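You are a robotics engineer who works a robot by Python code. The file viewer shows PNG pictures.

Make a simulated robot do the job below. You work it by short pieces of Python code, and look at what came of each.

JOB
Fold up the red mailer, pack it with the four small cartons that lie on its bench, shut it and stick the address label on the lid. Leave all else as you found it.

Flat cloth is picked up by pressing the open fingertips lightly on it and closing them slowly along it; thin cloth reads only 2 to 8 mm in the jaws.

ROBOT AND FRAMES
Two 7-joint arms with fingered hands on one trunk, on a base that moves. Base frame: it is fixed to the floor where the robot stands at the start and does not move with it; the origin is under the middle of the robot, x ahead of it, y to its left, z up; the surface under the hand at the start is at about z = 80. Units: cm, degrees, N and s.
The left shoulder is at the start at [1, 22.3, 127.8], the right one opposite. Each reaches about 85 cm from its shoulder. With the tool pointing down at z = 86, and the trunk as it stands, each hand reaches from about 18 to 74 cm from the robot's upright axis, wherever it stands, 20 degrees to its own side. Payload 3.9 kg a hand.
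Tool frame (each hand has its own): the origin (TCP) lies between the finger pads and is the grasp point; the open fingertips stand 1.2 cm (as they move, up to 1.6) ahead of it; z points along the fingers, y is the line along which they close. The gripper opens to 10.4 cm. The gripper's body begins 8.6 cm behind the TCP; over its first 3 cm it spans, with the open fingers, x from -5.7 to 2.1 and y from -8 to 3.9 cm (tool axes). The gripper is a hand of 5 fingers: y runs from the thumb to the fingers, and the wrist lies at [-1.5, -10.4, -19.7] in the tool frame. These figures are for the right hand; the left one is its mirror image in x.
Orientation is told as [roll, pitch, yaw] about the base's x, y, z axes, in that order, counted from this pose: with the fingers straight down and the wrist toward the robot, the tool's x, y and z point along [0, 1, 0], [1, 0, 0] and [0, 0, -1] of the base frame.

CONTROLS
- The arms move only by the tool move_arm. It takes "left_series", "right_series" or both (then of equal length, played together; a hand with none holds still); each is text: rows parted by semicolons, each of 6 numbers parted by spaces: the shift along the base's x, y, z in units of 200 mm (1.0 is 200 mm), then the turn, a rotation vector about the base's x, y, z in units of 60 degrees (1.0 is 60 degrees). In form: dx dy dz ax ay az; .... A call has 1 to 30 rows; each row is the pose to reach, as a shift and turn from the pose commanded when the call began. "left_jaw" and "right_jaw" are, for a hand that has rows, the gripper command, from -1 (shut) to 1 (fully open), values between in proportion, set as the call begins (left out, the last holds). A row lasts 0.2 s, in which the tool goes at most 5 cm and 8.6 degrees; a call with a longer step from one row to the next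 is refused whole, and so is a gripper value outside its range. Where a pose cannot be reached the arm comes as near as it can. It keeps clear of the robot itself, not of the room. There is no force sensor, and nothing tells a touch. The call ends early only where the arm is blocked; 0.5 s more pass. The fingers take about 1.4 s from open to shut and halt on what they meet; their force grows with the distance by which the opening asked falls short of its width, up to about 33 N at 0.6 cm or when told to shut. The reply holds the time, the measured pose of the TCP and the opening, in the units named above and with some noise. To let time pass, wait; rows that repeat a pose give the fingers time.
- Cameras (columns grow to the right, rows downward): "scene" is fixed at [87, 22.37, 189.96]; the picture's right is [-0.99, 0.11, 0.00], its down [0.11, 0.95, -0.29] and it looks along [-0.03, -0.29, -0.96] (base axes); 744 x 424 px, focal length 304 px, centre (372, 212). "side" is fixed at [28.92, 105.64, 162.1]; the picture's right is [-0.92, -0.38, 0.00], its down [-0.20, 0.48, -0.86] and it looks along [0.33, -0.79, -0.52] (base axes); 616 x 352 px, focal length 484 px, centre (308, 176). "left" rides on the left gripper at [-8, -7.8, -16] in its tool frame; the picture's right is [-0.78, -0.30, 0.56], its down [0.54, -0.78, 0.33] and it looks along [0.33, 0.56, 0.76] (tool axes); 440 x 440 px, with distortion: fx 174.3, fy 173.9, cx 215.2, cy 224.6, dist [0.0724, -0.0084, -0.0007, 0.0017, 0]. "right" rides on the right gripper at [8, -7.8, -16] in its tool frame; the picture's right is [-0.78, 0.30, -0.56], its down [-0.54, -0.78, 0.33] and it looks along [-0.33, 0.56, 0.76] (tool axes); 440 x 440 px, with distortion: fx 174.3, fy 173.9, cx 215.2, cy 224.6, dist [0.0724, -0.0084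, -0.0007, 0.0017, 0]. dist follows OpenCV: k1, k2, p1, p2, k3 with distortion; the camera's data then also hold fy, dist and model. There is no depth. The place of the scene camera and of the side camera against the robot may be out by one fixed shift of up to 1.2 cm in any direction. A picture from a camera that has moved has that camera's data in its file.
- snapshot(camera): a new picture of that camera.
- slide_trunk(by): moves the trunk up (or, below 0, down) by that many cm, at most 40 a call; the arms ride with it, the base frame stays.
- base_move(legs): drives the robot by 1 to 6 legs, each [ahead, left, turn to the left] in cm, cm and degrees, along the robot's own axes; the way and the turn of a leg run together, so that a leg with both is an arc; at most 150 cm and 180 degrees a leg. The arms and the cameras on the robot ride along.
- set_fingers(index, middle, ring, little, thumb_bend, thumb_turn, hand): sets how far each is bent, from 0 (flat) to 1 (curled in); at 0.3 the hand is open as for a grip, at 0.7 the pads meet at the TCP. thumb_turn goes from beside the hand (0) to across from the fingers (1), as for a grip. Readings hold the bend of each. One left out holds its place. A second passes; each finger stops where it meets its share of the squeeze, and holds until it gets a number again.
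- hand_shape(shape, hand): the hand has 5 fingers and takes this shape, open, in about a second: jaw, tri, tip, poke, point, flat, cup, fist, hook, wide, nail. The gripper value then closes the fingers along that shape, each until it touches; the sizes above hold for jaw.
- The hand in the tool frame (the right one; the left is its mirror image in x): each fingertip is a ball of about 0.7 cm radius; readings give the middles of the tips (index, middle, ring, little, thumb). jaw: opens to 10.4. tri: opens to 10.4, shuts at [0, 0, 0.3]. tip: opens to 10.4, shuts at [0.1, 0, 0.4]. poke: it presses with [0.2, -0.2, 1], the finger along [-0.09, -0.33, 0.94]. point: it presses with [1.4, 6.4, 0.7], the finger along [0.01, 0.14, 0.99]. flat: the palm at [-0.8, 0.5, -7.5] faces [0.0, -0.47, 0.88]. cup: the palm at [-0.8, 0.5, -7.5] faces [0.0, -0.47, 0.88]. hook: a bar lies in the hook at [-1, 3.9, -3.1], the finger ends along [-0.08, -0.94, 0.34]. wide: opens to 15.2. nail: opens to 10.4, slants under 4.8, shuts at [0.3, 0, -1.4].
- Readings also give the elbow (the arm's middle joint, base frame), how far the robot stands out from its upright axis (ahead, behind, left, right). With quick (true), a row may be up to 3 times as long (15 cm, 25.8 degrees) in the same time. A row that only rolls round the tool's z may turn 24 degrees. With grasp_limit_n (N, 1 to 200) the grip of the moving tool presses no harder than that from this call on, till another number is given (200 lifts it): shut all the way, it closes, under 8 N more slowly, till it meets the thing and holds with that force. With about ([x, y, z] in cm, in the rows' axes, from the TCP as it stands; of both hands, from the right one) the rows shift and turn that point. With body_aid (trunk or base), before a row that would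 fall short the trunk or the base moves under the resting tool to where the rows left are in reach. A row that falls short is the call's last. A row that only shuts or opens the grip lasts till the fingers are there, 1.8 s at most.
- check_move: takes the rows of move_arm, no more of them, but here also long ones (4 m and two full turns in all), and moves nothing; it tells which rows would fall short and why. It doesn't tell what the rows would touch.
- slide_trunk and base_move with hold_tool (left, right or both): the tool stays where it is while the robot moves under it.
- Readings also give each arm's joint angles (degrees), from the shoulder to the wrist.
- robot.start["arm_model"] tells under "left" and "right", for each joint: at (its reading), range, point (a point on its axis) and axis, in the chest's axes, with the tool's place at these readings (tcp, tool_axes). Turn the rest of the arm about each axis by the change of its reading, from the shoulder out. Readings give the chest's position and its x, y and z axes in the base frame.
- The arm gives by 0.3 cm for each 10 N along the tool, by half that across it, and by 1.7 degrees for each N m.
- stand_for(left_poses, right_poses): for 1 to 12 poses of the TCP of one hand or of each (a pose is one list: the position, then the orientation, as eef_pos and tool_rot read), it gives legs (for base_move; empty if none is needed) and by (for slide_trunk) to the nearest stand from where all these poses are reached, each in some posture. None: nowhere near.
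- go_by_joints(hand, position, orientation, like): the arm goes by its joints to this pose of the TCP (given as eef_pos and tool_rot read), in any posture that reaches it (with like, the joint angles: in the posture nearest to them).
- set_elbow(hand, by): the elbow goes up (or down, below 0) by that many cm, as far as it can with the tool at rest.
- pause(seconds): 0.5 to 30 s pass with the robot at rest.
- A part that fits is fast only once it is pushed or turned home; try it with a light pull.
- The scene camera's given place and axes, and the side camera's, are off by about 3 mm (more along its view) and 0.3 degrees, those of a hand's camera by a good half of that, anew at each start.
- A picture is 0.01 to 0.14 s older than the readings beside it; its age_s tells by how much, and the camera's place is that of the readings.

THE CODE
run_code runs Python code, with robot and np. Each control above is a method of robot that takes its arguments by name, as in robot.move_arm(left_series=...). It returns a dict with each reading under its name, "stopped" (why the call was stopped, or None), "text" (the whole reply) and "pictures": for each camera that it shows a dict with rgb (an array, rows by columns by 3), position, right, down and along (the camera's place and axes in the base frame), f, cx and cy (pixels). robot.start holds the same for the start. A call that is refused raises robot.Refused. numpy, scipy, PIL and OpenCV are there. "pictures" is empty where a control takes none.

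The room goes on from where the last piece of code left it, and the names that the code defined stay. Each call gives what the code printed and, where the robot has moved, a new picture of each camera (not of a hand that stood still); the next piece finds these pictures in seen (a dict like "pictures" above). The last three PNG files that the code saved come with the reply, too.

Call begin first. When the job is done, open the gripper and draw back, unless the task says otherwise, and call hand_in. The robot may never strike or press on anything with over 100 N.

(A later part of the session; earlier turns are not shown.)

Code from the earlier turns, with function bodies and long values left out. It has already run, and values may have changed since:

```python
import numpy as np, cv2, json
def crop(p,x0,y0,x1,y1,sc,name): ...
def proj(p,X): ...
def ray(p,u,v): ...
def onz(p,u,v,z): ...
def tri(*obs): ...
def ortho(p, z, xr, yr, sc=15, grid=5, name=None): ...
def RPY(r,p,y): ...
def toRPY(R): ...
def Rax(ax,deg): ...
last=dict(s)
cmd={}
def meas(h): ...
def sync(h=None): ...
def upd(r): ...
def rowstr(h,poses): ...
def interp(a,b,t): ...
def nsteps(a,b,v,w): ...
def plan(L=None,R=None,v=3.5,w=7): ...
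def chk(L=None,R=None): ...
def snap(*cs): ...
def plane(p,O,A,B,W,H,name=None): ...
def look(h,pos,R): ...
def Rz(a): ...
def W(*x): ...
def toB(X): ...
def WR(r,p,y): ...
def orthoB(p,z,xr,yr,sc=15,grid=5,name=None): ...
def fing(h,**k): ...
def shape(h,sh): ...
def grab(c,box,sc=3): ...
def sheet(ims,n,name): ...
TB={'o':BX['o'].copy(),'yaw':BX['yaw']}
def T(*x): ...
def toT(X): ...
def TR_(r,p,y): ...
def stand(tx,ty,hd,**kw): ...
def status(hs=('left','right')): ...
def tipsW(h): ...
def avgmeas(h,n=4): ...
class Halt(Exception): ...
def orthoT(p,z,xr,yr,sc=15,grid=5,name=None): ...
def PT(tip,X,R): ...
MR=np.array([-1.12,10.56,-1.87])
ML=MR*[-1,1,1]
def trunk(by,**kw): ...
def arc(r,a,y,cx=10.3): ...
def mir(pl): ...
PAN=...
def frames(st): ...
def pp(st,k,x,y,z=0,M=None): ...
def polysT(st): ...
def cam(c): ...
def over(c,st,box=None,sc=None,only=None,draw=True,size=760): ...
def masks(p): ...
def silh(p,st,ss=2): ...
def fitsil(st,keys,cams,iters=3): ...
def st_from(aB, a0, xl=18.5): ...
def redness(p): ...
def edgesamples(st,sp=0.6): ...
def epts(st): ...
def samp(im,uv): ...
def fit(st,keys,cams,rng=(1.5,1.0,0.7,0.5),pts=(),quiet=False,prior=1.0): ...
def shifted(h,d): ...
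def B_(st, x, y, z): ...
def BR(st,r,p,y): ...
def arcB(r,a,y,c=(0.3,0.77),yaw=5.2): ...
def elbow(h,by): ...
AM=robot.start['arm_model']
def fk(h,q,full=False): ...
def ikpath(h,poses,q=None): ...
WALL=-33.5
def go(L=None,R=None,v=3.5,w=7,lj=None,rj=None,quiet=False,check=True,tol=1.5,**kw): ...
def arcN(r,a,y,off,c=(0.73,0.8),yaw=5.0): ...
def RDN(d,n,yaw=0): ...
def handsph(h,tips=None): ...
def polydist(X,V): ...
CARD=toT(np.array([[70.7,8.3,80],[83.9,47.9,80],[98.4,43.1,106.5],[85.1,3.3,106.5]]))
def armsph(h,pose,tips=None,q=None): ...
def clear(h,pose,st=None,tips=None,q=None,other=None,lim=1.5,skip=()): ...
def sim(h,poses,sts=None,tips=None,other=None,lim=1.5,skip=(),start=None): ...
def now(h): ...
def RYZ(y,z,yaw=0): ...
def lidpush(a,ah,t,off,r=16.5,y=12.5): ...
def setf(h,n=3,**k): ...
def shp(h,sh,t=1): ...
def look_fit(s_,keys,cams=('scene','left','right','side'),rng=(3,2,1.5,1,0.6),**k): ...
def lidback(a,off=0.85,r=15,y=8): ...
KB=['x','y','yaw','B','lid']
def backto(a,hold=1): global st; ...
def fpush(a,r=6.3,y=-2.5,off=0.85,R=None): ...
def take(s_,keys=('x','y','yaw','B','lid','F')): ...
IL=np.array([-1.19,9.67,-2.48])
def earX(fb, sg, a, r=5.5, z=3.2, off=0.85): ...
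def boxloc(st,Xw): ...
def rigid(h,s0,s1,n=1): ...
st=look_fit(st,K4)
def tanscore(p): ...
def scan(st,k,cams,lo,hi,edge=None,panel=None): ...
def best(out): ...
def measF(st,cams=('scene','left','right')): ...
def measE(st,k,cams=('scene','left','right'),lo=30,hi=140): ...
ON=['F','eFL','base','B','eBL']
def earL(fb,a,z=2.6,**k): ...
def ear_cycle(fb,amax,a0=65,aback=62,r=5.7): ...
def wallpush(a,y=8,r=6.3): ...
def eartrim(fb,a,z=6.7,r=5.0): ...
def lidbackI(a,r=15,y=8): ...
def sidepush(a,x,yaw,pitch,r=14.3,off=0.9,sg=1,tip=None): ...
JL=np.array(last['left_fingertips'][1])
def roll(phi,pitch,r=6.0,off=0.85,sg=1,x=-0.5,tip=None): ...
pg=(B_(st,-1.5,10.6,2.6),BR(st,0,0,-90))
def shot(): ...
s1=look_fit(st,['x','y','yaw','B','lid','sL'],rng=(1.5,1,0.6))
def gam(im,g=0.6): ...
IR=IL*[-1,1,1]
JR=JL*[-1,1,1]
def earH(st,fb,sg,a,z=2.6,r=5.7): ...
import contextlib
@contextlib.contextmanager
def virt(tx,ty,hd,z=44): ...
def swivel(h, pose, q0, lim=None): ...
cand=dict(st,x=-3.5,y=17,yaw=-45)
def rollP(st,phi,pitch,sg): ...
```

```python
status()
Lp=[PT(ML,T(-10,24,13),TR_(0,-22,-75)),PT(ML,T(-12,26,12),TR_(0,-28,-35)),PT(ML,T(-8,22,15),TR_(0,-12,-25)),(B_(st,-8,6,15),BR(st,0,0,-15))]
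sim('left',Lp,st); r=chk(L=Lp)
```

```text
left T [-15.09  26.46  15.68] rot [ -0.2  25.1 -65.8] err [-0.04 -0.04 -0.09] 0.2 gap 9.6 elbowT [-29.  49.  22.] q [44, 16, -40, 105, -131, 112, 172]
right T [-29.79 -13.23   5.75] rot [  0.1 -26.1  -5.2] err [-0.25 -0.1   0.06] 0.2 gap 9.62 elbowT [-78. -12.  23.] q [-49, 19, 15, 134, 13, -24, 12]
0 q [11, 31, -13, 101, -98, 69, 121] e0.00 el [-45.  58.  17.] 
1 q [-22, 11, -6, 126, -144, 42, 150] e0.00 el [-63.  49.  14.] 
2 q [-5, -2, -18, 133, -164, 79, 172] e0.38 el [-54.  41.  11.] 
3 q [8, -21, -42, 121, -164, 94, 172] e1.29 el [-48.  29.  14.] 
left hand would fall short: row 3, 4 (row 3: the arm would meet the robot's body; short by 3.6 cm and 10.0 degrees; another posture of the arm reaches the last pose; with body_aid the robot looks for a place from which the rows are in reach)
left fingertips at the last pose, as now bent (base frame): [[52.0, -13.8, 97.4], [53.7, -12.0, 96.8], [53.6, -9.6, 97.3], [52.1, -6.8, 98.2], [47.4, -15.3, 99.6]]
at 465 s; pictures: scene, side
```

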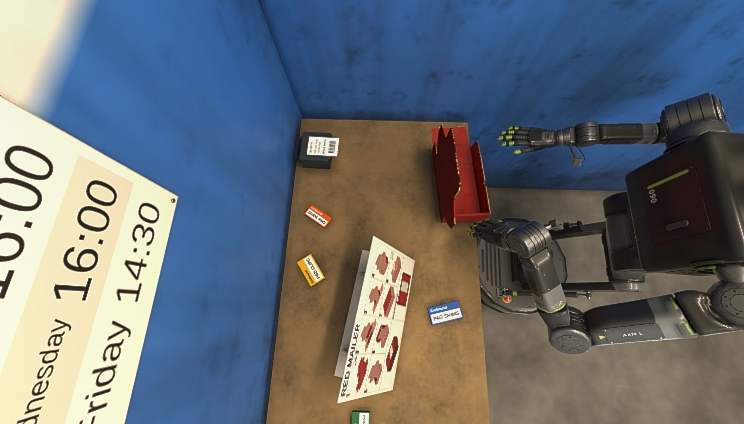

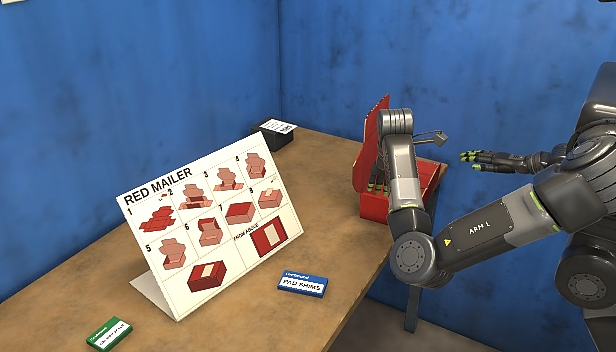

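```python
p1=PT(ML,T(-8,42,22),TR_(0,-25,-55))
go(L=[PT(ML,T(-10,26,16),TR_(0,0,-70)),p1])
def jplan(h,pose,like,stt=None):
    q0=np.array(last[h+'_joint angles']); q1=ikpath(h,[pose]*8,like)[-1]; print('target q',q1[0].round(),'e %.3f'%q1[2])
    for t in np.linspace(0,1,7):
        q=q0+(q1[0]-q0)*t; ps=fk(h,q); print(toT(ps[0]).round(0),clear(h,ps,stt,None,q,now('right' if h=='left' else 'left'),lim=4))
    return q1[0]
def gj(h,pose,like):
    r=upd(robot.go_by_joints(hand=h,position=[float(x) for x in pose[0]],orientation=[float(x) for x in toRPY(pose[1])],like=[float(x) for x in like])); print(r['stopped']); cmd[h]=pose
    if r['stopped'] or np.linalg.norm(meas(h)[0]-pose[0])>0.8: sync(h)
    status([h])
p2=PT(ML,T(-4,38,22),TR_(0,-15,-35))
q1=jplan('left',p2,[70,55,-90,110,50,-40,30],st)
```

```text
left T [-14.    48.5   15.79] rot [  0.  -25.4 -55.3] err [-0.05 -0.05 -0.05] 0.5 gap 9.6 elbowT [-51.  63.  18.] q [-3, 38, 19, 109, -90, 74, 128]
target q [ 67.  80. -87. 126.  49. -28.  33.] e 0.000
[-14.  49.  16.] 
[-12.  38.  26.] 
[-12.  31.  34.] 
[-11.  29.  37.] 
[-8. 30. 35.] 
[-7. 35. 27.] 
[-13.  43.  17.]
at 467 s; pictures: scene, left, side
```

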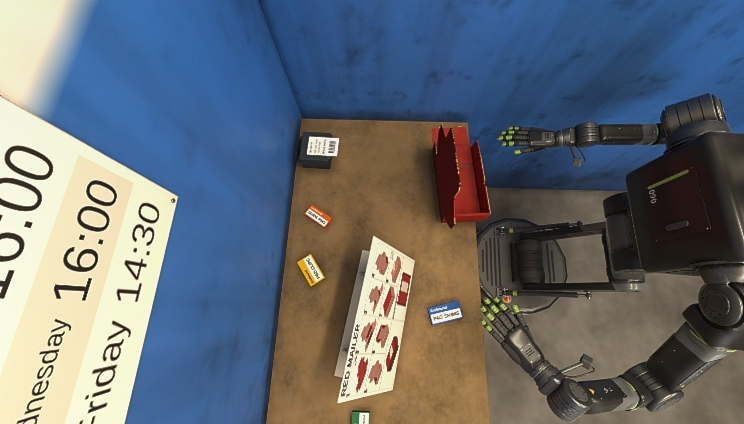

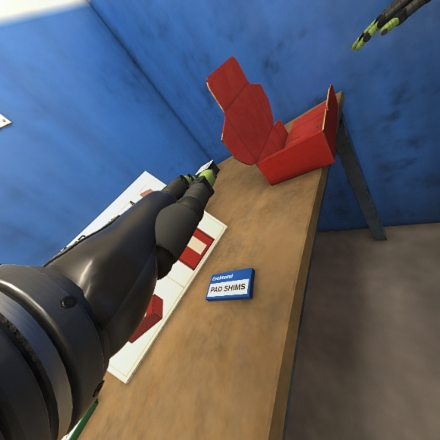

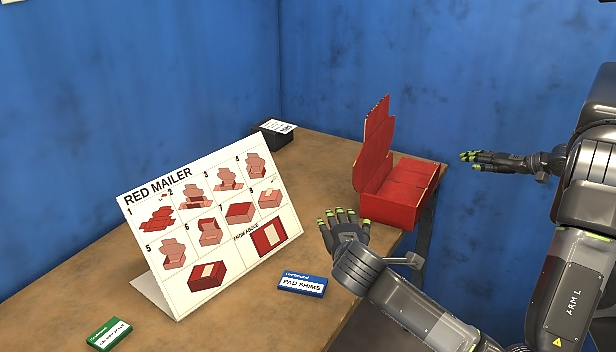

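```python
print({k:np.round(v,1).tolist() if not isinstance(v,(tuple,dict)) else v for k,v in PAN.items()} if False else PAN)
gj('left',p2,q1)
snap('scene','side','left','right')
sheet([over('scene',st),over('side',st)],2,'a.png')
```

```text
{'base': (None, None, None, [(-7.65, -11.95), (-7.65, 11.95), (7.65, 11.95), (7.65, -11.95)]), 'F': ('base', (-7.65, 0), (0, 1, 0), [(-7.65, -11.6), (-7.65, 11.6), (-15.7, 11.6), (-15.7, -11.6)]), 'B': ('base', (7.65, 0), (0, -1, 0), [(7.65, -11.6), (7.65, 11.6), (15.9, 11.6), (15.9, -11.6)]), 'lid': ('B', (15.9, 0), (0, -1, 0), [(15.9, -10.8), (15.9, 10.8), (30.75, 10.8), (30.75, -10.8)]), 'tuck': ('lid', (30.75, 0), (0, -1, 0), [(30.75, -10.3), (30.75, 10.3), (36.6, 10.3), (37.9, 9.7), (38.4, 8.4), (38.4, -8.4), (37.9, -9.7), (36.6, -10.3)]), 'eFL': ('F', (0, 11.6), (1, 0, 0), [(-7.9, 11.6), (-7.9, 18.8), (-14.0, 18.8), (-15.1, 16.3), (-15.4, 11.6)]), 'eBL': ('B', (0, 11.6), (1, 0, 0), [(7.95, 11.6), (7.95, 18.8), (14.0, 18.8), (15.3, 16.3), (15.6, 11.6)]), 'wL': ('lid', (0, 10.8), (1, 0, 0), [(16.0, 10.8), (16.3, 12.2), (17.2, 13.8), (18.6, 15.3), (22.4, 18.0), (27.5, 18.0), (29.9, 10.8)]), 'sL': ('base', (0, 11.95), (1, 0, 0), [(-7.8, 11.95), (7.8, 11.95), (7.8, 20.05), (-7.8, 20.05)]), 'pL': ('sL', (0, 20.05), (1, 0, 0), [(-7.3, 20.05), (7.3, 20.05), (7.3, 20.75), (-7.3, 20.75)]), 'iL': ('pL', (0, 20.75), (1, 0, 0), [(-7.3, 20.75), (7.3, 20.75), (7.05, 28.6), (-7.05, 28.6)]), 'eFR': ('F', (0, -11.6), (-1, 0, 0), [(-7.9, -11.6), (-7.9, -18.8), (-14.0, -18.8), (-15.1, -16.3), (-15.4, -11.6)]), 'eBR': ('B', (0, -11.6), (-1, 0, 0), [(7.95, -11.6), (7.95, -18.8), (14.0, -18.8), (15.3, -16.3), (15.6, -11.6)]), 'wR': ('lid', (0, -10.8), (-1, 0, 0), [(16.0, -10.8), (16.3, -12.2), (17.2, -13.8), (18.6, -15.3), (22.4, -18.0), (27.5, -18.0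), (29.9, -10.8)]), 'sR': ('base', (0, -11.95), (-1, 0, 0), [(-7.8, -11.95), (7.8, -11.95), (7.8, -20.05), (-7.8, -20.05)]), 'pR': ('sR', (0, -20.05), (-1, 0, 0), [(-7.3, -20.05), (7.3, -20.05), (7.3, -20.75), (-7.3, -20.75)]), 'iR': ('pR', (0, -20.75), (-1, 0, 0), [(-7.3, -20.75), (7.3, -20.75), (7.05, -28.6), (-7.05, -28.6)])}
None
left T [-12.7   42.62  17.56] rot [  0.  -15.1 -35.1] err [-0.1  -0.04  0.1 ] 0.1 gap 9.6 elbowT [-45.  74.  41.] q [61, 80, -80, 126, 50, -29, 32]
at 471 s; pictures: scene, left, side, a.png
```

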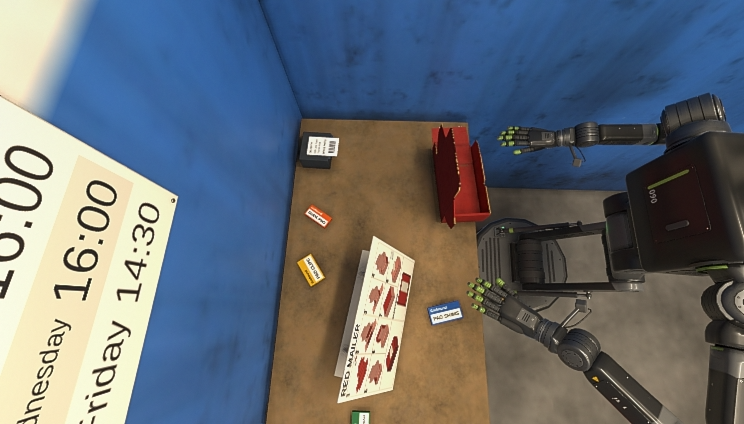

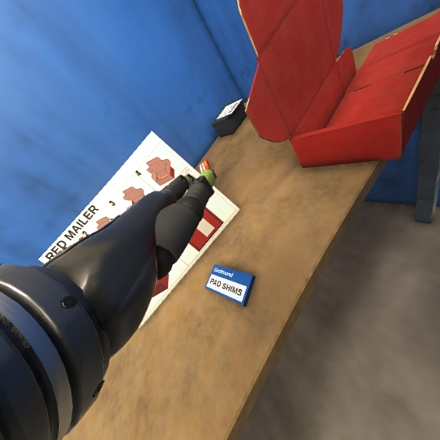

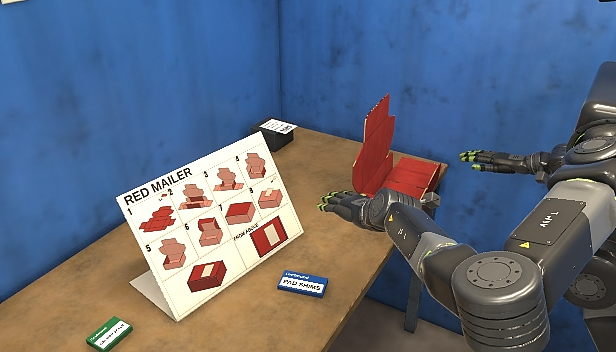

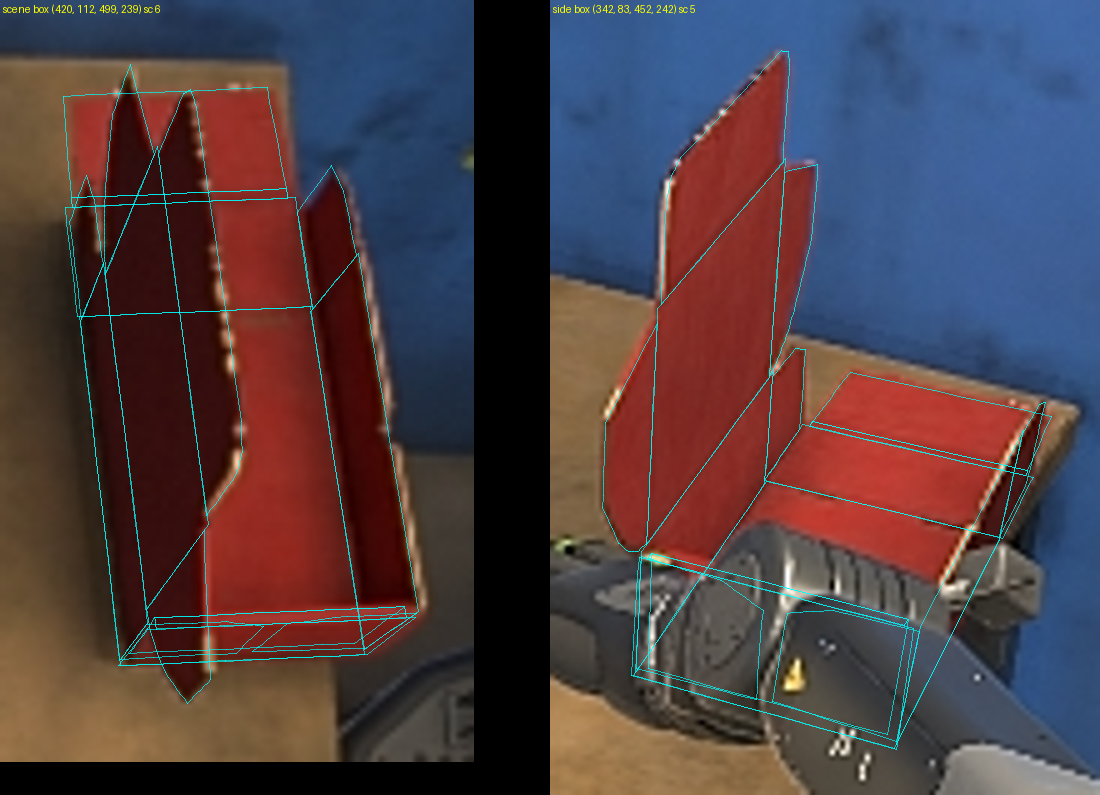

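```python
shp('left','jaw')
G0=(B_(st,-7.8,1,12),BR(st,0,0,0)); G1=(B_(st,-7.8,1,5.2),BR(st,0,0,0))
mid=(T(-16,20,19),TR_(0,-5,-15))
sim('left',[mid,(B_(st,-8.5,1,17),BR(st,0,0,0)),G0],st,other=now('right'))
chk(L=[mid,(B_(st,-8.5,1,17),BR(st,0,0,0)),G0,G1])
def cardgap(s_):
    o=[]
    for k,V in polysT(s_).items():
        V=np.array(V); X=np.concatenate([np.linspace(V[i],V[(i+1)%len(V)],8) for i in range(len(V))]); o.append((round(float(polydist(X,CARD).min()),1),k))
    return sorted(o)[:2], 'wall', round(min(np.array(V)[:,1].min() for V in polysT(s_).values())-WALL,1)
for t in np.linspace(0,1,6):
    s_=dict(st); s_.update({k:st[k]+(cand[k]-st[k])*t for k in('x','y','yaw')}); print(t,cardgap(s_))
```

```text
left jaw [0.32, 0.3, 0.3, 0.3, 0.3, 0.97] [[-0.57, 5.73, 0.32], [1.13, 6.0, 0.42], [2.62, 6.05, 0.08], [4.26, 5.84, -1.94], [-0.01, -5.92, 0.17]]
0 q [65, 27, -78, 127, 30, -95, 77] e0.00 el [-25.  54.  32.] 
1 q [65, -12, -80, 88, 26, -107, 91] e0.00 el [-25.  32.  31.] 
2 q [61, -11, -84, 84, 23, -101, 92] e0.00 el [-25.  33.  29.] 
every row is in reach
left fingertips at the last pose, as now bent (base frame): [[48.9, -15.5, 84.9], [49.1, -13.8, 84.8], [49.3, -12.2, 85.1], [49.2, -10.6, 87.1], [37.2, -14.1, 85.0]]
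0.0 ([(17.2, 'sL'), (17.3, 'base')], 'wall', np.float64(6.1))
0.2 ([(13.6, 'wL'), (14.2, 'sL')], 'wall', np.float64(9.0))
0.4 ([(10.2, 'wL'), (11.9, 'base')], 'wall', np.float64(11.8))
0.6000000000000001 ([(7.2, 'wL'), (9.9, 'base')], 'wall', np.float64(15.5))
0.8 ([(4.9, 'wL'), (7.4, 'base')], 'wall', np.float64(20.0))
1.0 ([(3.3, 'wL'), (4.7, 'base')], 'wall', np.float64(25.3))
at 473 s; pictures: scene, left, side
```

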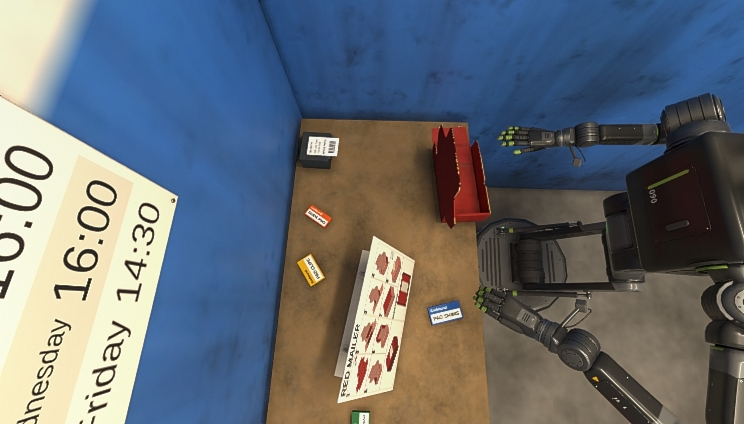

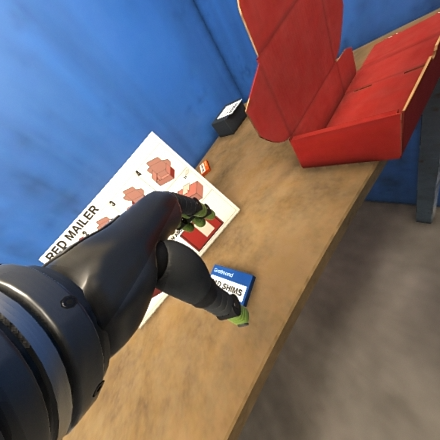

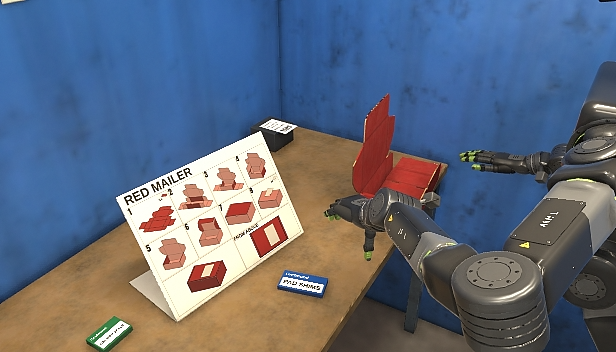

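```python
go(L=[mid,(B_(st,-8.5,1,17),BR(st,0,0,0))])
go(L=G0,lj=-0.1)
snap('left','scene','side')
sheet([over('left',st),over('side',st),over('scene',st)],3,'a.png')
```

```text
left T [-16.41   1.67  16.93] rot [0.5 0.  3.9] err [-0.06 -0.34 -0.07] 0.5 gap 10.08 elbowT [-23.  33.  34.] q [73, -11, -87, 88, 36, -103, 99]
left T [-15.61   1.89  11.92] rot [ 0.  -0.1  3.9] err [ 0.04 -0.16 -0.08] 0.1 gap 4.55 elbowT [-24.  33.  33.] q [69, -10, -92, 85, 32, -98, 100]
at 478 s; pictures: scene, left, side
```

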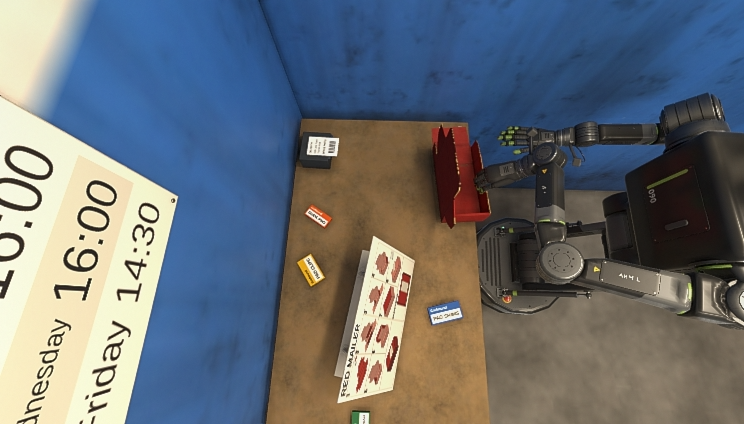

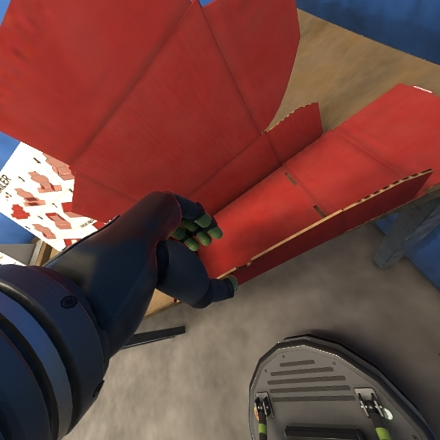

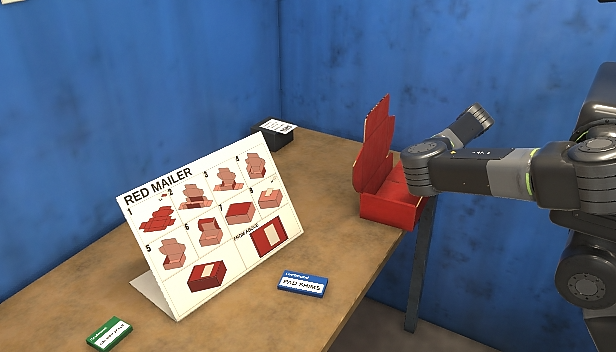

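```python
go(L=G1,v=2)
go(L=[G1,G1],lj=-1,grasp_limit_n=12)
upd(robot.pause(seconds=0.5)); status(['left']); print(last['left_fingertips'])
s0=dict(st); s1=dict(st); s1.update({k:st[k]+(cand[k]-st[k])*0.35 for k in('x','y','yaw')})
go(L=rigid('left',s0,s1,4),v=1.2,w=3)
s_=look_fit(s1,KB,cams=('scene','left','side'))
print({k:round(s1[k],1) for k in('x','y','yaw')})
sheet([over('left',s_),over('side',s_),over('scene',s_)],3,'a.png')
```

```text
left T [-15.74   2.04   5.21] rot [0.  0.  3.8] err [-0.09 -0.01  0.01] 0.2 gap 4.67 elbowT [-25.  33.  28.] q [60, -10, -94, 79, 24, -92, 98]
left T [-15.76   2.04   5.2 ] rot [-0.1  0.   3.8] err [-0.11 -0.01  0.  ] 0.2 gap 0.18 elbowT [-25.  33.  28.] q [60, -10, -94, 79, 24, -92, 98]
left T [-15.75   2.04   5.22] rot [-0.1  0.   3.8] err [-0.1  -0.01  0.02] 0.2 gap 0.0 elbowT [-25.  33.  28.] q [60, -10, -94, 79, 24, -92, 98]
[[-0.54, 0.48, 0.23], [1.2, 0.25, 0.42], [2.66, 0.15, -0.01], [4.26, 0.21, -1.2], [0.03, -0.88, 0.23]]
left T [-13.72   9.72   5.24] rot [ -0.   -0.3 -13.1] err [-0.05 -0.02  0.04] 0.3 gap 0.03 elbowT [-24.  44.  28.] q [60, 9, -92, 96, 23, -81, 83]
fit n [152, 147, 225] rms 0.88 x=-6.3(0.0) y=8.1(0.0) yaw=-4.8(0.1) B=84.1(0.5) lid=4.3(0.8)
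{'x': -6.3, 'y': 7.0, 'yaw': -13.1}
at 484 s; pictures: scene, left, side
```

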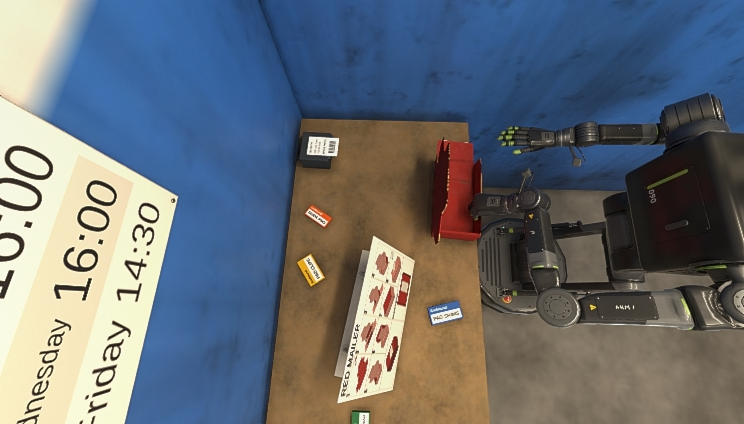

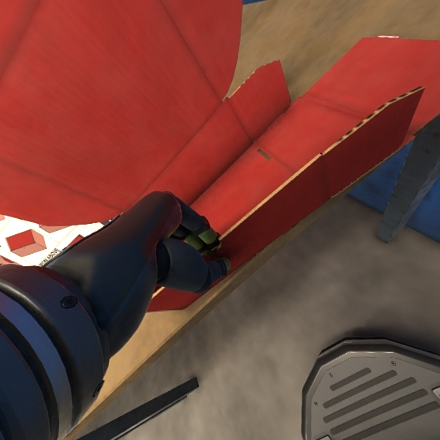

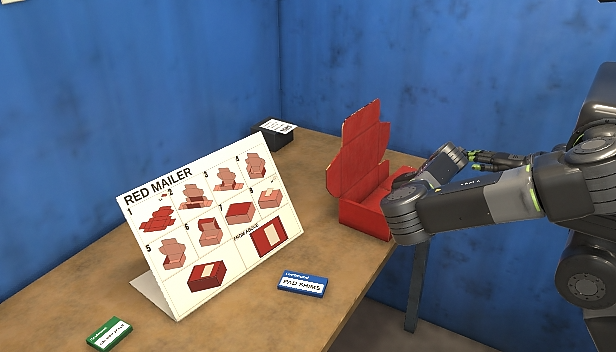

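```python
take(s_,('x','y','yaw'))
s0=dict(st); s1=dict(st); s1.update(x=-4.7,y=12.8,yaw=-28)
go(L=rigid('left',s0,s1,4),v=1.2,w=3)
s_=look_fit(s1,KB,cams=('scene','left','side'))
print(cardgap(s_))
sheet([over('left',s_,size=500),over('side',s_,size=500),over('scene',s_,size=500)],3,'b1.png')
```

```text
left T [-10.87  17.29   5.13] rot [  0.2  -0.3 -36.4] err [-0.02  0.05 -0.07] 0.4 gap 0.01 elbowT [-25.  54.  31.] q [66, 26, -95, 101, 34, -56, 58]
fit n [317, 160, 214] rms 0.81 x=-4.2(0.0) y=13.2(0.0) yaw=-25.1(0.1) B=86.7(0.5) lid=1.8(0.7)
([(5.4, 'wL'), (7.3, 'base')], 'wall', np.float64(17.8))
at 487 s; pictures: scene, left, side, b1.png
```

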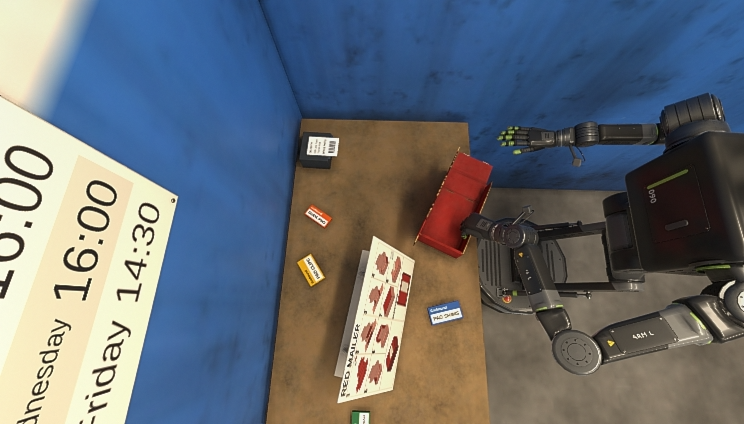

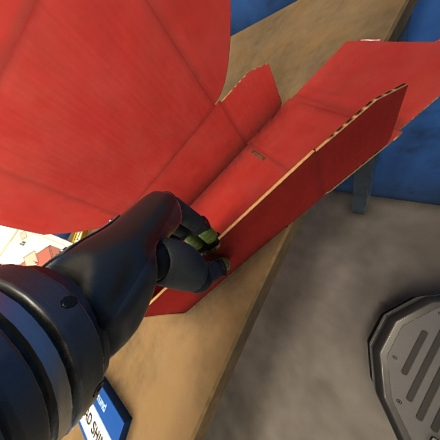

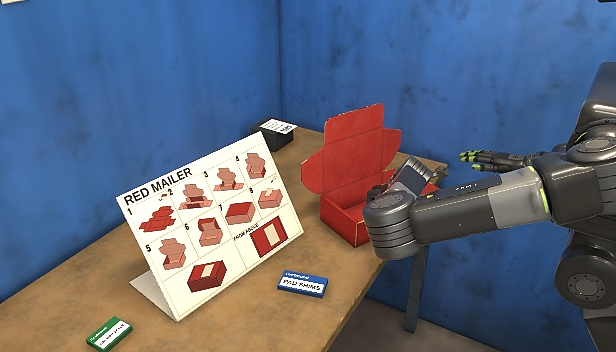

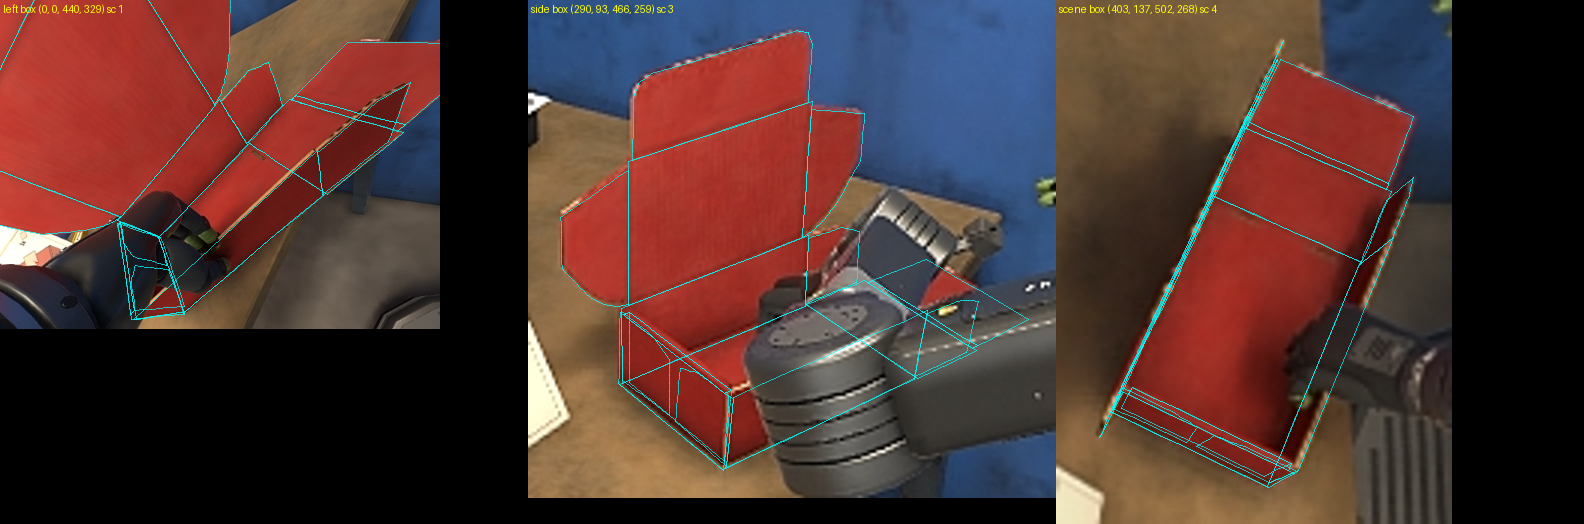

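```python
take(s_,('x','y','yaw'))
s0=dict(st); s1=dict(st); s1.update(x=-3.9,y=16.3,yaw=-46)
print(cardgap(s1))
go(L=rigid('left',s0,s1,4),v=1.2,w=3)
s_=look_fit(s1,KB,cams=('scene','left','side'))
print(cardgap(s_))
sheet([over('left',s_,size=500),over('side',s_,size=500),over('scene',s_,size=500)],3,'b2.png')
```

```text
([(4.3, 'wL'), (5.5, 'base')], 'wall', np.float64(24.9))
left T [-8.66 22.33  5.19] rot [  0.2  -0.1 -57. ] err [-0.01 -0.11 -0.01] 0.3 gap 0.03 elbowT [-25.  58.  36.] q [75, 34, -104, 96, 60, -34, 21]
fit n [191, 140, 214] rms 0.84 x=-3.8(0.0) y=16.4(0.0) yaw=-43.7(0.1) B=85.7(0.7) lid=2.7(0.9)
([(3.8, 'wL'), (5.3, 'base')], 'wall', np.float64(24.4))
at 489 s; pictures: scene, left, side, b2.png
```

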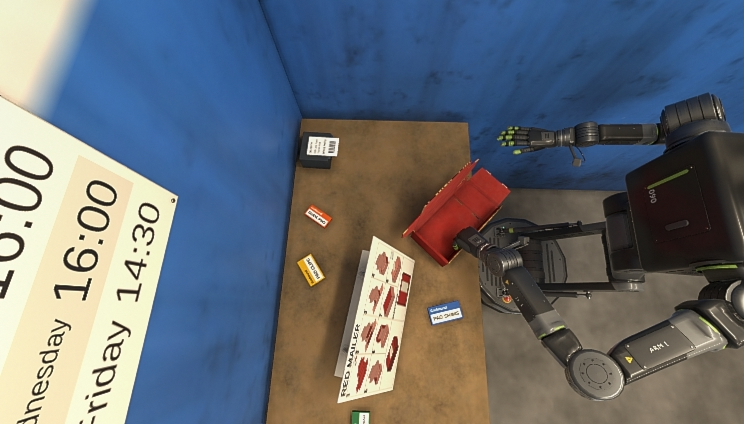

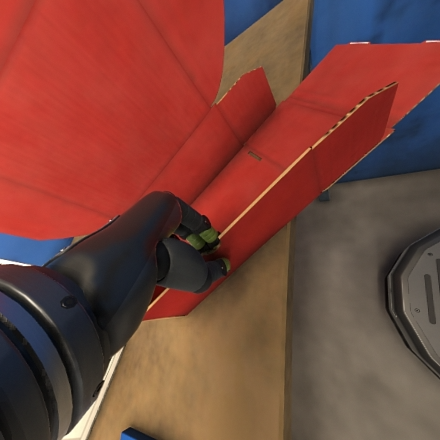

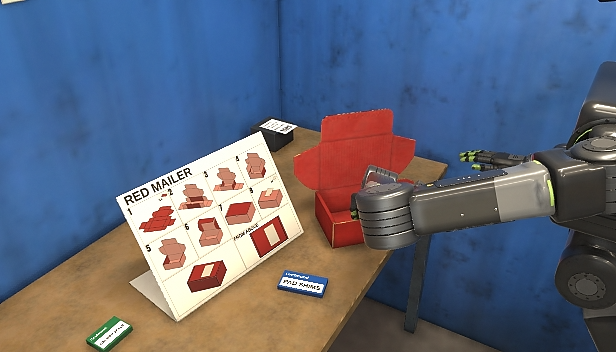

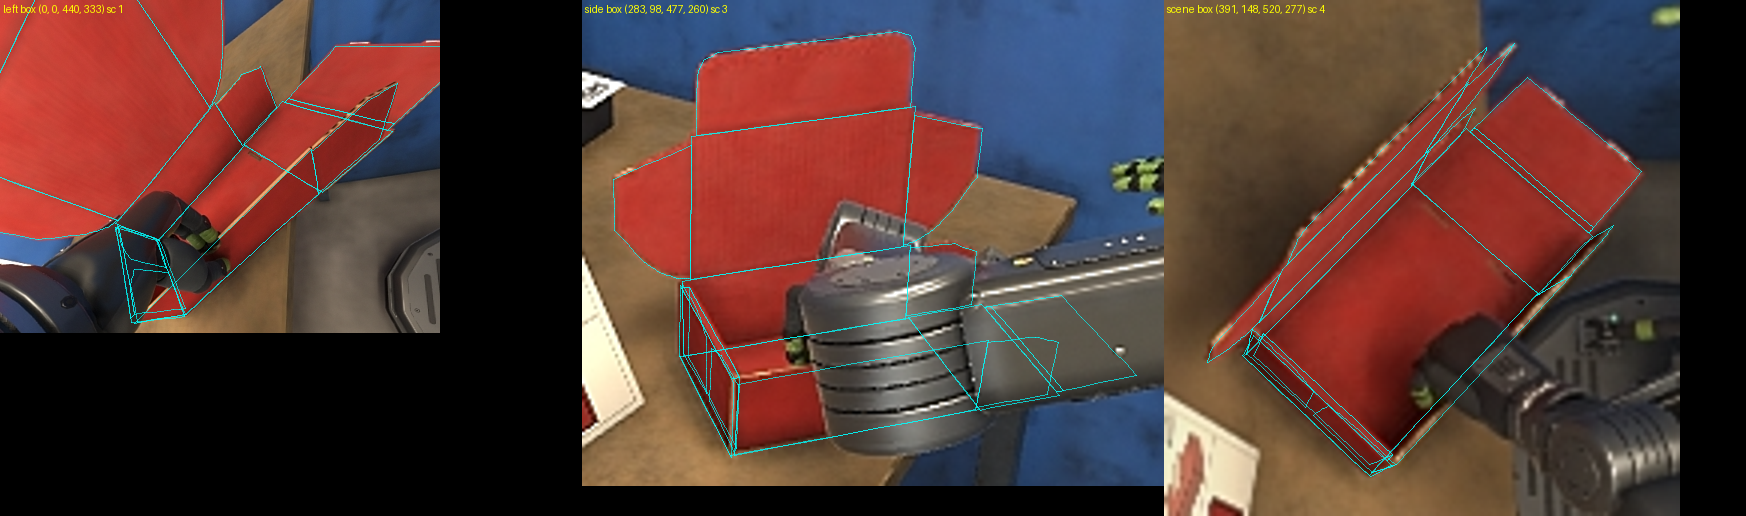

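```python
take(s_,('x','y','yaw','B','lid'))
go(L=[cmd['left']]*2,lj=-0.2)
go(L=shifted('left',(0,0,8)),v=2)
go(L=shifted('left',(-3,3,3)))
s_=look_fit(st,KB,cams=('scene','left','side')); take(s_,KB); measF(st,('scene','left'))
print(st)
print(last['trunk travel left (down, up)'],last['stands out'])
stand(-59,24,-8); status()
```

```text
left T [-8.7  22.31  5.19] rot [  0.2  -0.1 -57. ] err [-0.05 -0.13 -0.01] 0.3 gap 4.14 elbowT [-25.  58.  36.] q [75, 34, -104, 96, 60, -34, 21]
left T [-8.72 22.36 13.09] rot [  0.2  -0.1 -57. ] err [-0.07 -0.08 -0.11] 0.3 gap 4.14 elbowT [-25.  59.  40.] q [84, 37, -102, 103, 68, -40, 21]
left T [-11.85  25.35  16.05] rot [  0.2  -0.2 -57. ] err [-0.2  -0.09 -0.15] 0.4 gap 4.14 elbowT [-27.  63.  42.] q [86, 45, -101, 113, 68, -44, 22]
fit n [198, 165, 202] rms 0.85 x=-3.7(0.0) y=16.4(0.0) yaw=-43.9(0.1) B=86.3(0.7) lid=2.1(1.0)
F [('scene', 88.0, 36.9), ('left', 88.0, 50.4)]
{'x': np.float64(-3.713047012908971), 'y': np.float64(16.397267756992836), 'yaw': np.float64(-43.90238855288791), 'B': np.float64(86.33625270867253), 'lid': np.float64(2.073389330897783), 'F': 88.0, 'eFL': 90, 'eBL': 90, 'sL': 90, 'pL': 90, 'iL': 90}
[-35.3, 3.8] [49.9, 33.2, 50.8, 39.8]
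stop None robot at T [-59.04  23.62] -8.0 out [49.9, 33.2, 50.7, 39.9]
left T [-15.8   25.23  16.18] rot [  0.3  -0.1 -62.1] err [0. 0. 0.] 0.0 gap 4.14 elbowT [-28.  63.  42.] q [86, 45, -101, 113, 68, -44, 22]
right T [-36.9  -11.62   5.74] rot [  0.2 -26.  -10.3] err [0. 0. 0.] 0.0 gap 9.62 elbowT [-85.  -6.  23.] q [-49, 19, 15, 134, 13, -24, 12]
at 494 s; pictures: scene, right, left, side
```

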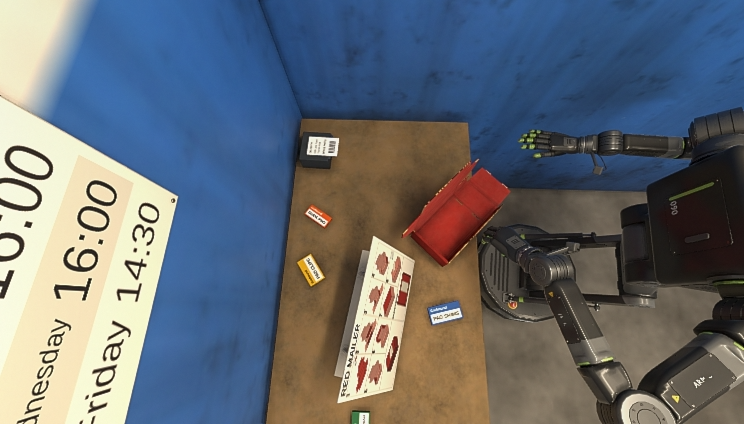

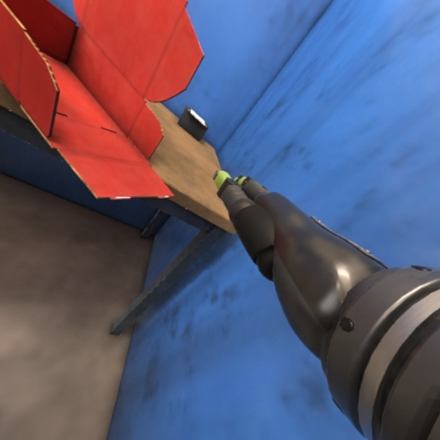

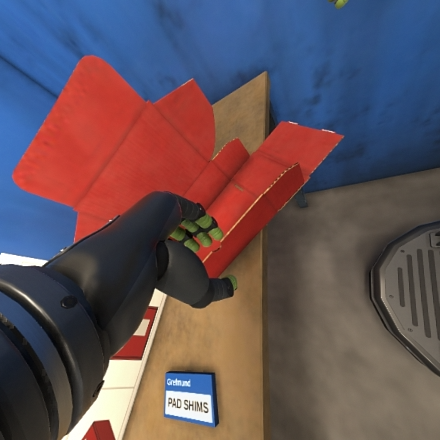

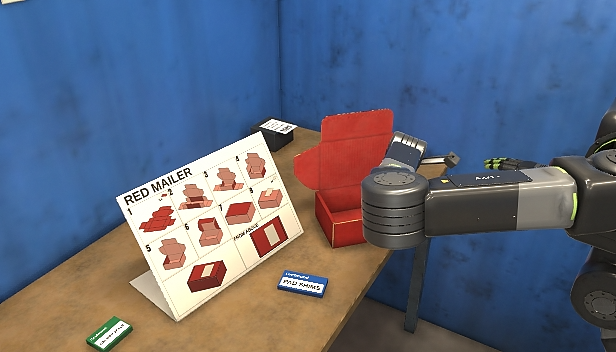

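```python
print(ON)
shp('left','flat'); shape('right','point'); setf('right',n=4,index=0)
Rp=BR(st,0,33,-3)
PINup=PT(ML,B_(st,1.2,5,11),Rp); PIN=PT(ML,B_(st,1.2,5,-0.8),Rp); PIN0=PT(ML,B_(st,1.2,5,1.2),Rp)
pre=PT(ML,B_(st,-2,5,16),BR(st,0,15,-3))
sim('left',[pre,PINup,PIN0],st,other=now('right'))
chk(L=[pre,PINup,PIN0])
```

```text
['F', 'eFL', 'base', 'B', 'eBL']
left flat [0.0, 0.0, 0.0, 0.0, 0.71, 0.0] [[-1.18, 9.57, -2.54], [1.08, 10.6, -2.01], [3.24, 9.75, -2.38], [5.48, 7.57, -3.71], [-4.1, 5.6, -4.69]]
right [0.0, 1.0, 0.99, 0.99, 0.99, 0.87] [[1.22, 9.57, -2.44], [-1.03, -0.67, -5.59], [-2.46, -1.03, -6.13], [-3.69, -1.0, -6.53], [1.79, 3.11, -2.63]]
0 q [92, 37, -101, 96, 81, -59, 24] e0.00 el [-25.  60.  44.] 
1 q [90, 17, -103, 66, 94, -74, 10] e0.00 el [-22.  49.  43.] 
2 q [81, 13, -106, 58, 91, -66, 7] e0.00 el [-23.  47.  38.] table:midT 0.5,ringT 1.3 | base:midT 0.3,ringT 1.1,idxT 1.3 | eFL:litT 1.4,lit2 1.4,lit1 1.5 | eBL:litT 1.5 | pL:lit1 1.2,lit2 1.3 | iL:litT 1.0,lit2 1.1,lit1 1.1
every row is in reach
left fingertips at the last pose, as now bent (base frame): [[59.5, -0.8, 82.3], [61.7, 0.0, 81.3], [63.1, 1.7, 82.1], [64.4, 3.9, 84.4], [55.9, -0.7, 86.3]]
at 499 s; pictures: scene, right, left, side
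```

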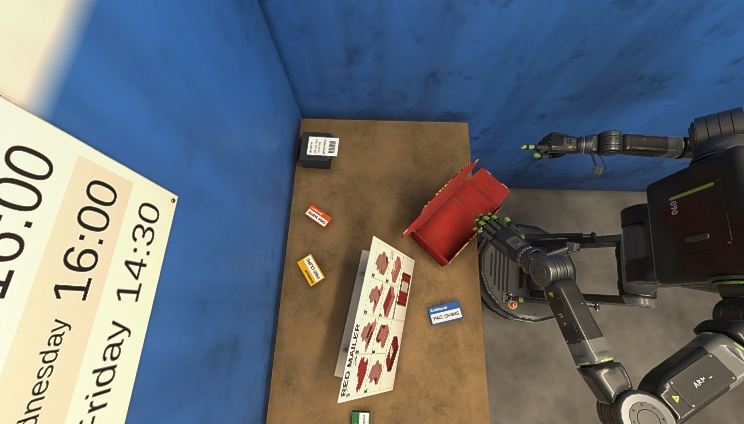

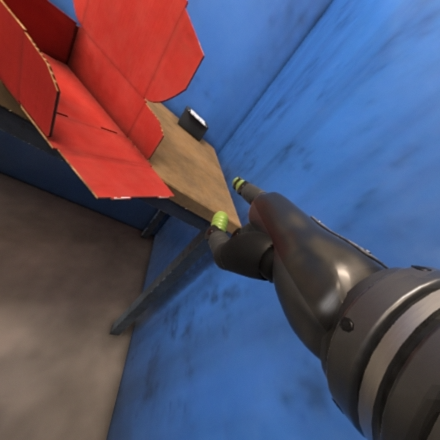

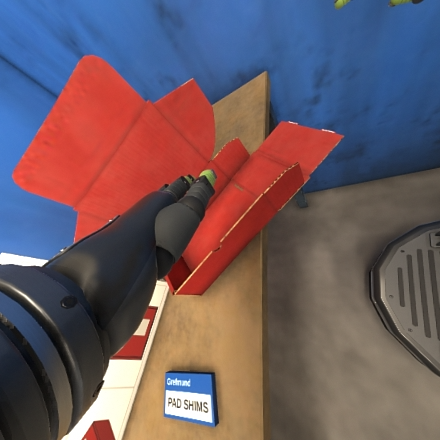

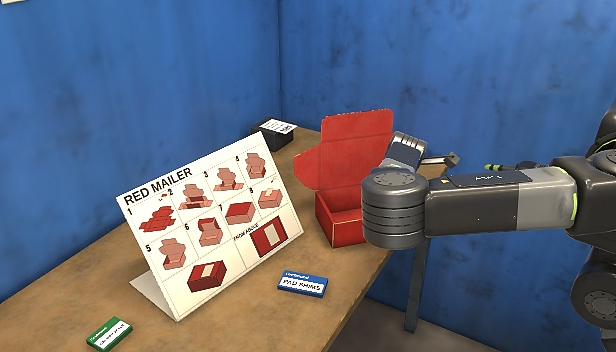

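```python
go(L=[pre,PINup],quiet=True); go(L=PIN0,v=2,quiet=True); go(L=PIN,v=0.6,tol=3)
s_=look_fit(st,KB,cams=('scene','left','side','right')); take(s_,KB); measF(st,('scene','left','right'))
st['eFR']=0; st['eBR']=0
def sh_(pose,d,st): return (pose[0]+Rz(TB['yaw']+st['yaw'])@np.array(d,float),pose[1])
e0=earH(st,-1,-1,-8)
app=[sh_(e0,(-3,-16,3),st),sh_(e0,(-3,-2,1),st),e0]
As=[0,25,50,75,100,126]
sim('right',app+[earH(st,-1,-1,a) for a in As],[st]*3+[dict(st,eFR=a) for a in As],other=now('left'))
chk(R=app+[earH(st,-1,-1,a) for a in As])
```

```text
left T [-6.53 25.34  4.18] rot [  0.4  29.5 -46.6] err [ 0.42 -0.27  0.8 ] 3.5 gap 0.0 elbowT [-23.  47.  37.] q [79, 14, -105, 59, 88, -62, 8]
fit n [175, 148, 248, 102] rms 0.72 x=-3.3(0.0) y=16.0(0.0) yaw=-43.8(0.1) B=87.1(0.6) lid=1.1(0.8)
F [('scene', 64.0, 37.5), ('left', 87.0, 50.2), ('right', 86.5, 18.7)]
0 q [-39, 81, -6, 135, 49, -36, 3] e0.00 el [-68. -30.  39.] wall:fore -2.2,upper 3.1
1 q [5, 46, -35, 126, 40, -68, -1] e0.00 el [-61. -21.  21.] 
2 q [10, 43, -36, 118, 43, -67, -5] e0.00 el [-59. -20.  20.] eFR:idx2 0.5,idxT 0.7,idx1 1.0
3 q [11, 43, -35, 117, 44, -67, -6] e0.00 el [-59. -21.  20.] eFR:idx2 -0.3,idxT -0.0,idx1 0.8
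4 q [13, 44, -35, 113, 48, -66, -9] e0.00 el [-58. -21.  21.] eFR:idxT -0.0,idx2 0.3,idx1 1.5
5 q [17, 42, -35, 109, 50, -66, -12] e0.00 el [-56. -20.  21.] eFR:idxT -0.1,idx2 0.6
6 q [21, 39, -36, 104, 50, -67, -13] e0.00 el [-54. -19.  20.] eFR:idxT -0.1,idx2 0.8
7 q [24, 35, -38, 100, 49, -68, -13] e0.00 el [-52. -18.  20.] eFR:idxT -0.2,idx2 0.8
8 q [26, 31, -39, 98, 46, -69, -12] e0.00 el [-50. -16.  19.] eFR:idxT -0.2,idx2 0.7
every row is in reach
right fingertips at the last pose, as now bent (base frame): [[48.5, -5.5, 82.7], [41.3, -12.9, 87.1], [41.9, -14.3, 87.5], [42.6, -15.3, 87.9], [42.6, -8.7, 83.5]]
at 503 s; pictures: scene, left, side
```

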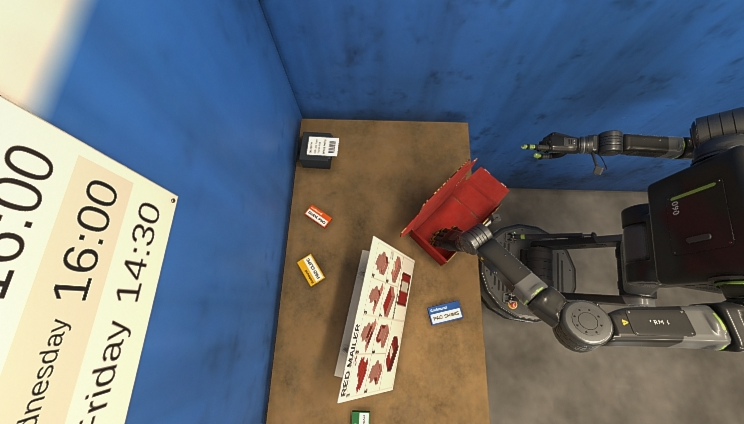

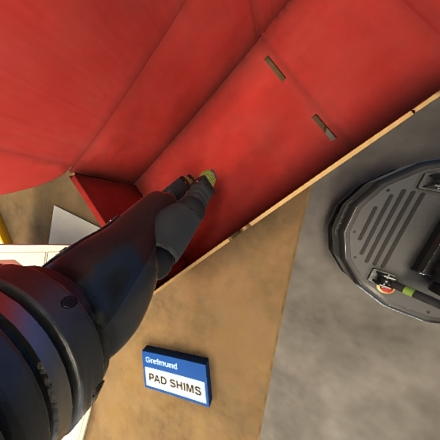

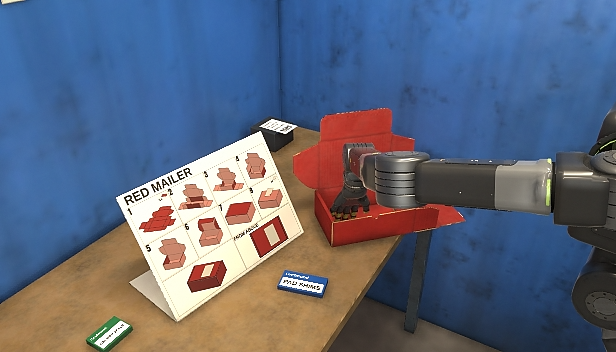

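```python
print(st['F']); st['F']=87
e0=earH(st,-1,-1,-8); a1=sh_(e0,(-3,-2,1),st)
print(toT(a1[0]),toRPY(Rz(-TB['yaw'])@a1[1]))
m1=(T(-34,-3,7),TR_(0,-15,10)); m2=(T(-32,4,6),TR_(0,0,30))
sim('right',[m1,m2,a1,e0],st,other=now('left'),lim=3)
chk(R=[m1,m2,a1,e0])
```

```text
77.16533637400228
[-32.12   3.35   2.32] [ 0.    7.   41.23]
0 q [-35, 35, 1, 139, 21, -46, 10] e0.00 el [-78. -15.  21.] 
1 q [-6, 39, -21, 134, 32, -71, 4] e0.00 el [-65. -18.  18.] eFR:idxT 2.6
2 q [1, 40, -28, 125, 40, -72, -7] e0.00 el [-62. -19.  19.] 
3 q [6, 38, -29, 118, 42, -71, -10] e0.00 el [-60. -18.  18.] eFR:idx2 0.7,idxT 0.8,idx1 1.3 | sR:idxT 2.2,idx2 2.8 | iR:mid1 2.5,mid2 2.5
every row is in reach
right fingertips at the last pose, as now bent (base frame): [[38.1, -5.7, 82.7], [31.0, -13.1, 87.1], [31.6, -14.4, 87.5], [32.3, -15.4, 87.9], [32.3, -8.9, 83.5]]
at 503 s; pictures: scene, side
```

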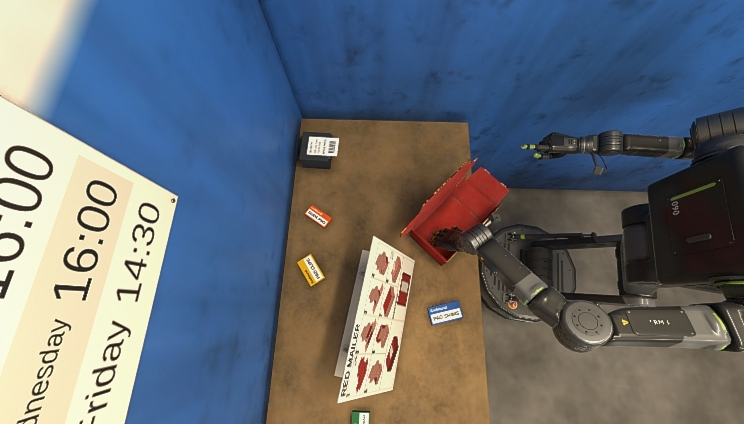

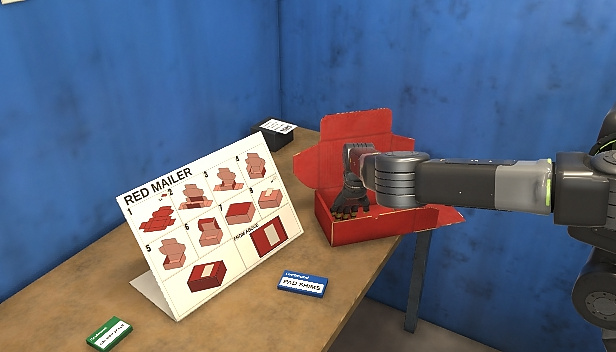

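```python
go(R=[m1,m2,a1],quiet=True); status(['right'])
s_=look_fit(st,KB,cams=('scene','left','side','right')); take(s_,KB); measF(st,('left','right'))
sheet([over('right',st,size=600),over('scene',st,size=600)],2,'b3.png')
```

```text
right T [-32.05   3.31   2.25] rot [-0.2  7.  41.2] err [ 0.08 -0.04 -0.07] 0.2 gap 5.24 elbowT [-62. -19.  18.] q [0, 40, -27, 126, 39, -72, -7]
fit n [183, 95, 257, 157] rms 0.96 x=-2.9(0.0) y=15.6(0.0) yaw=-43.6(0.1) B=88.2(0.6) lid=-0.4(0.9)
F [('left', 86.5, 49.3), ('right', 85.0, 56.2)]
at 507 s; pictures: scene, right, left, side, b3.png
```

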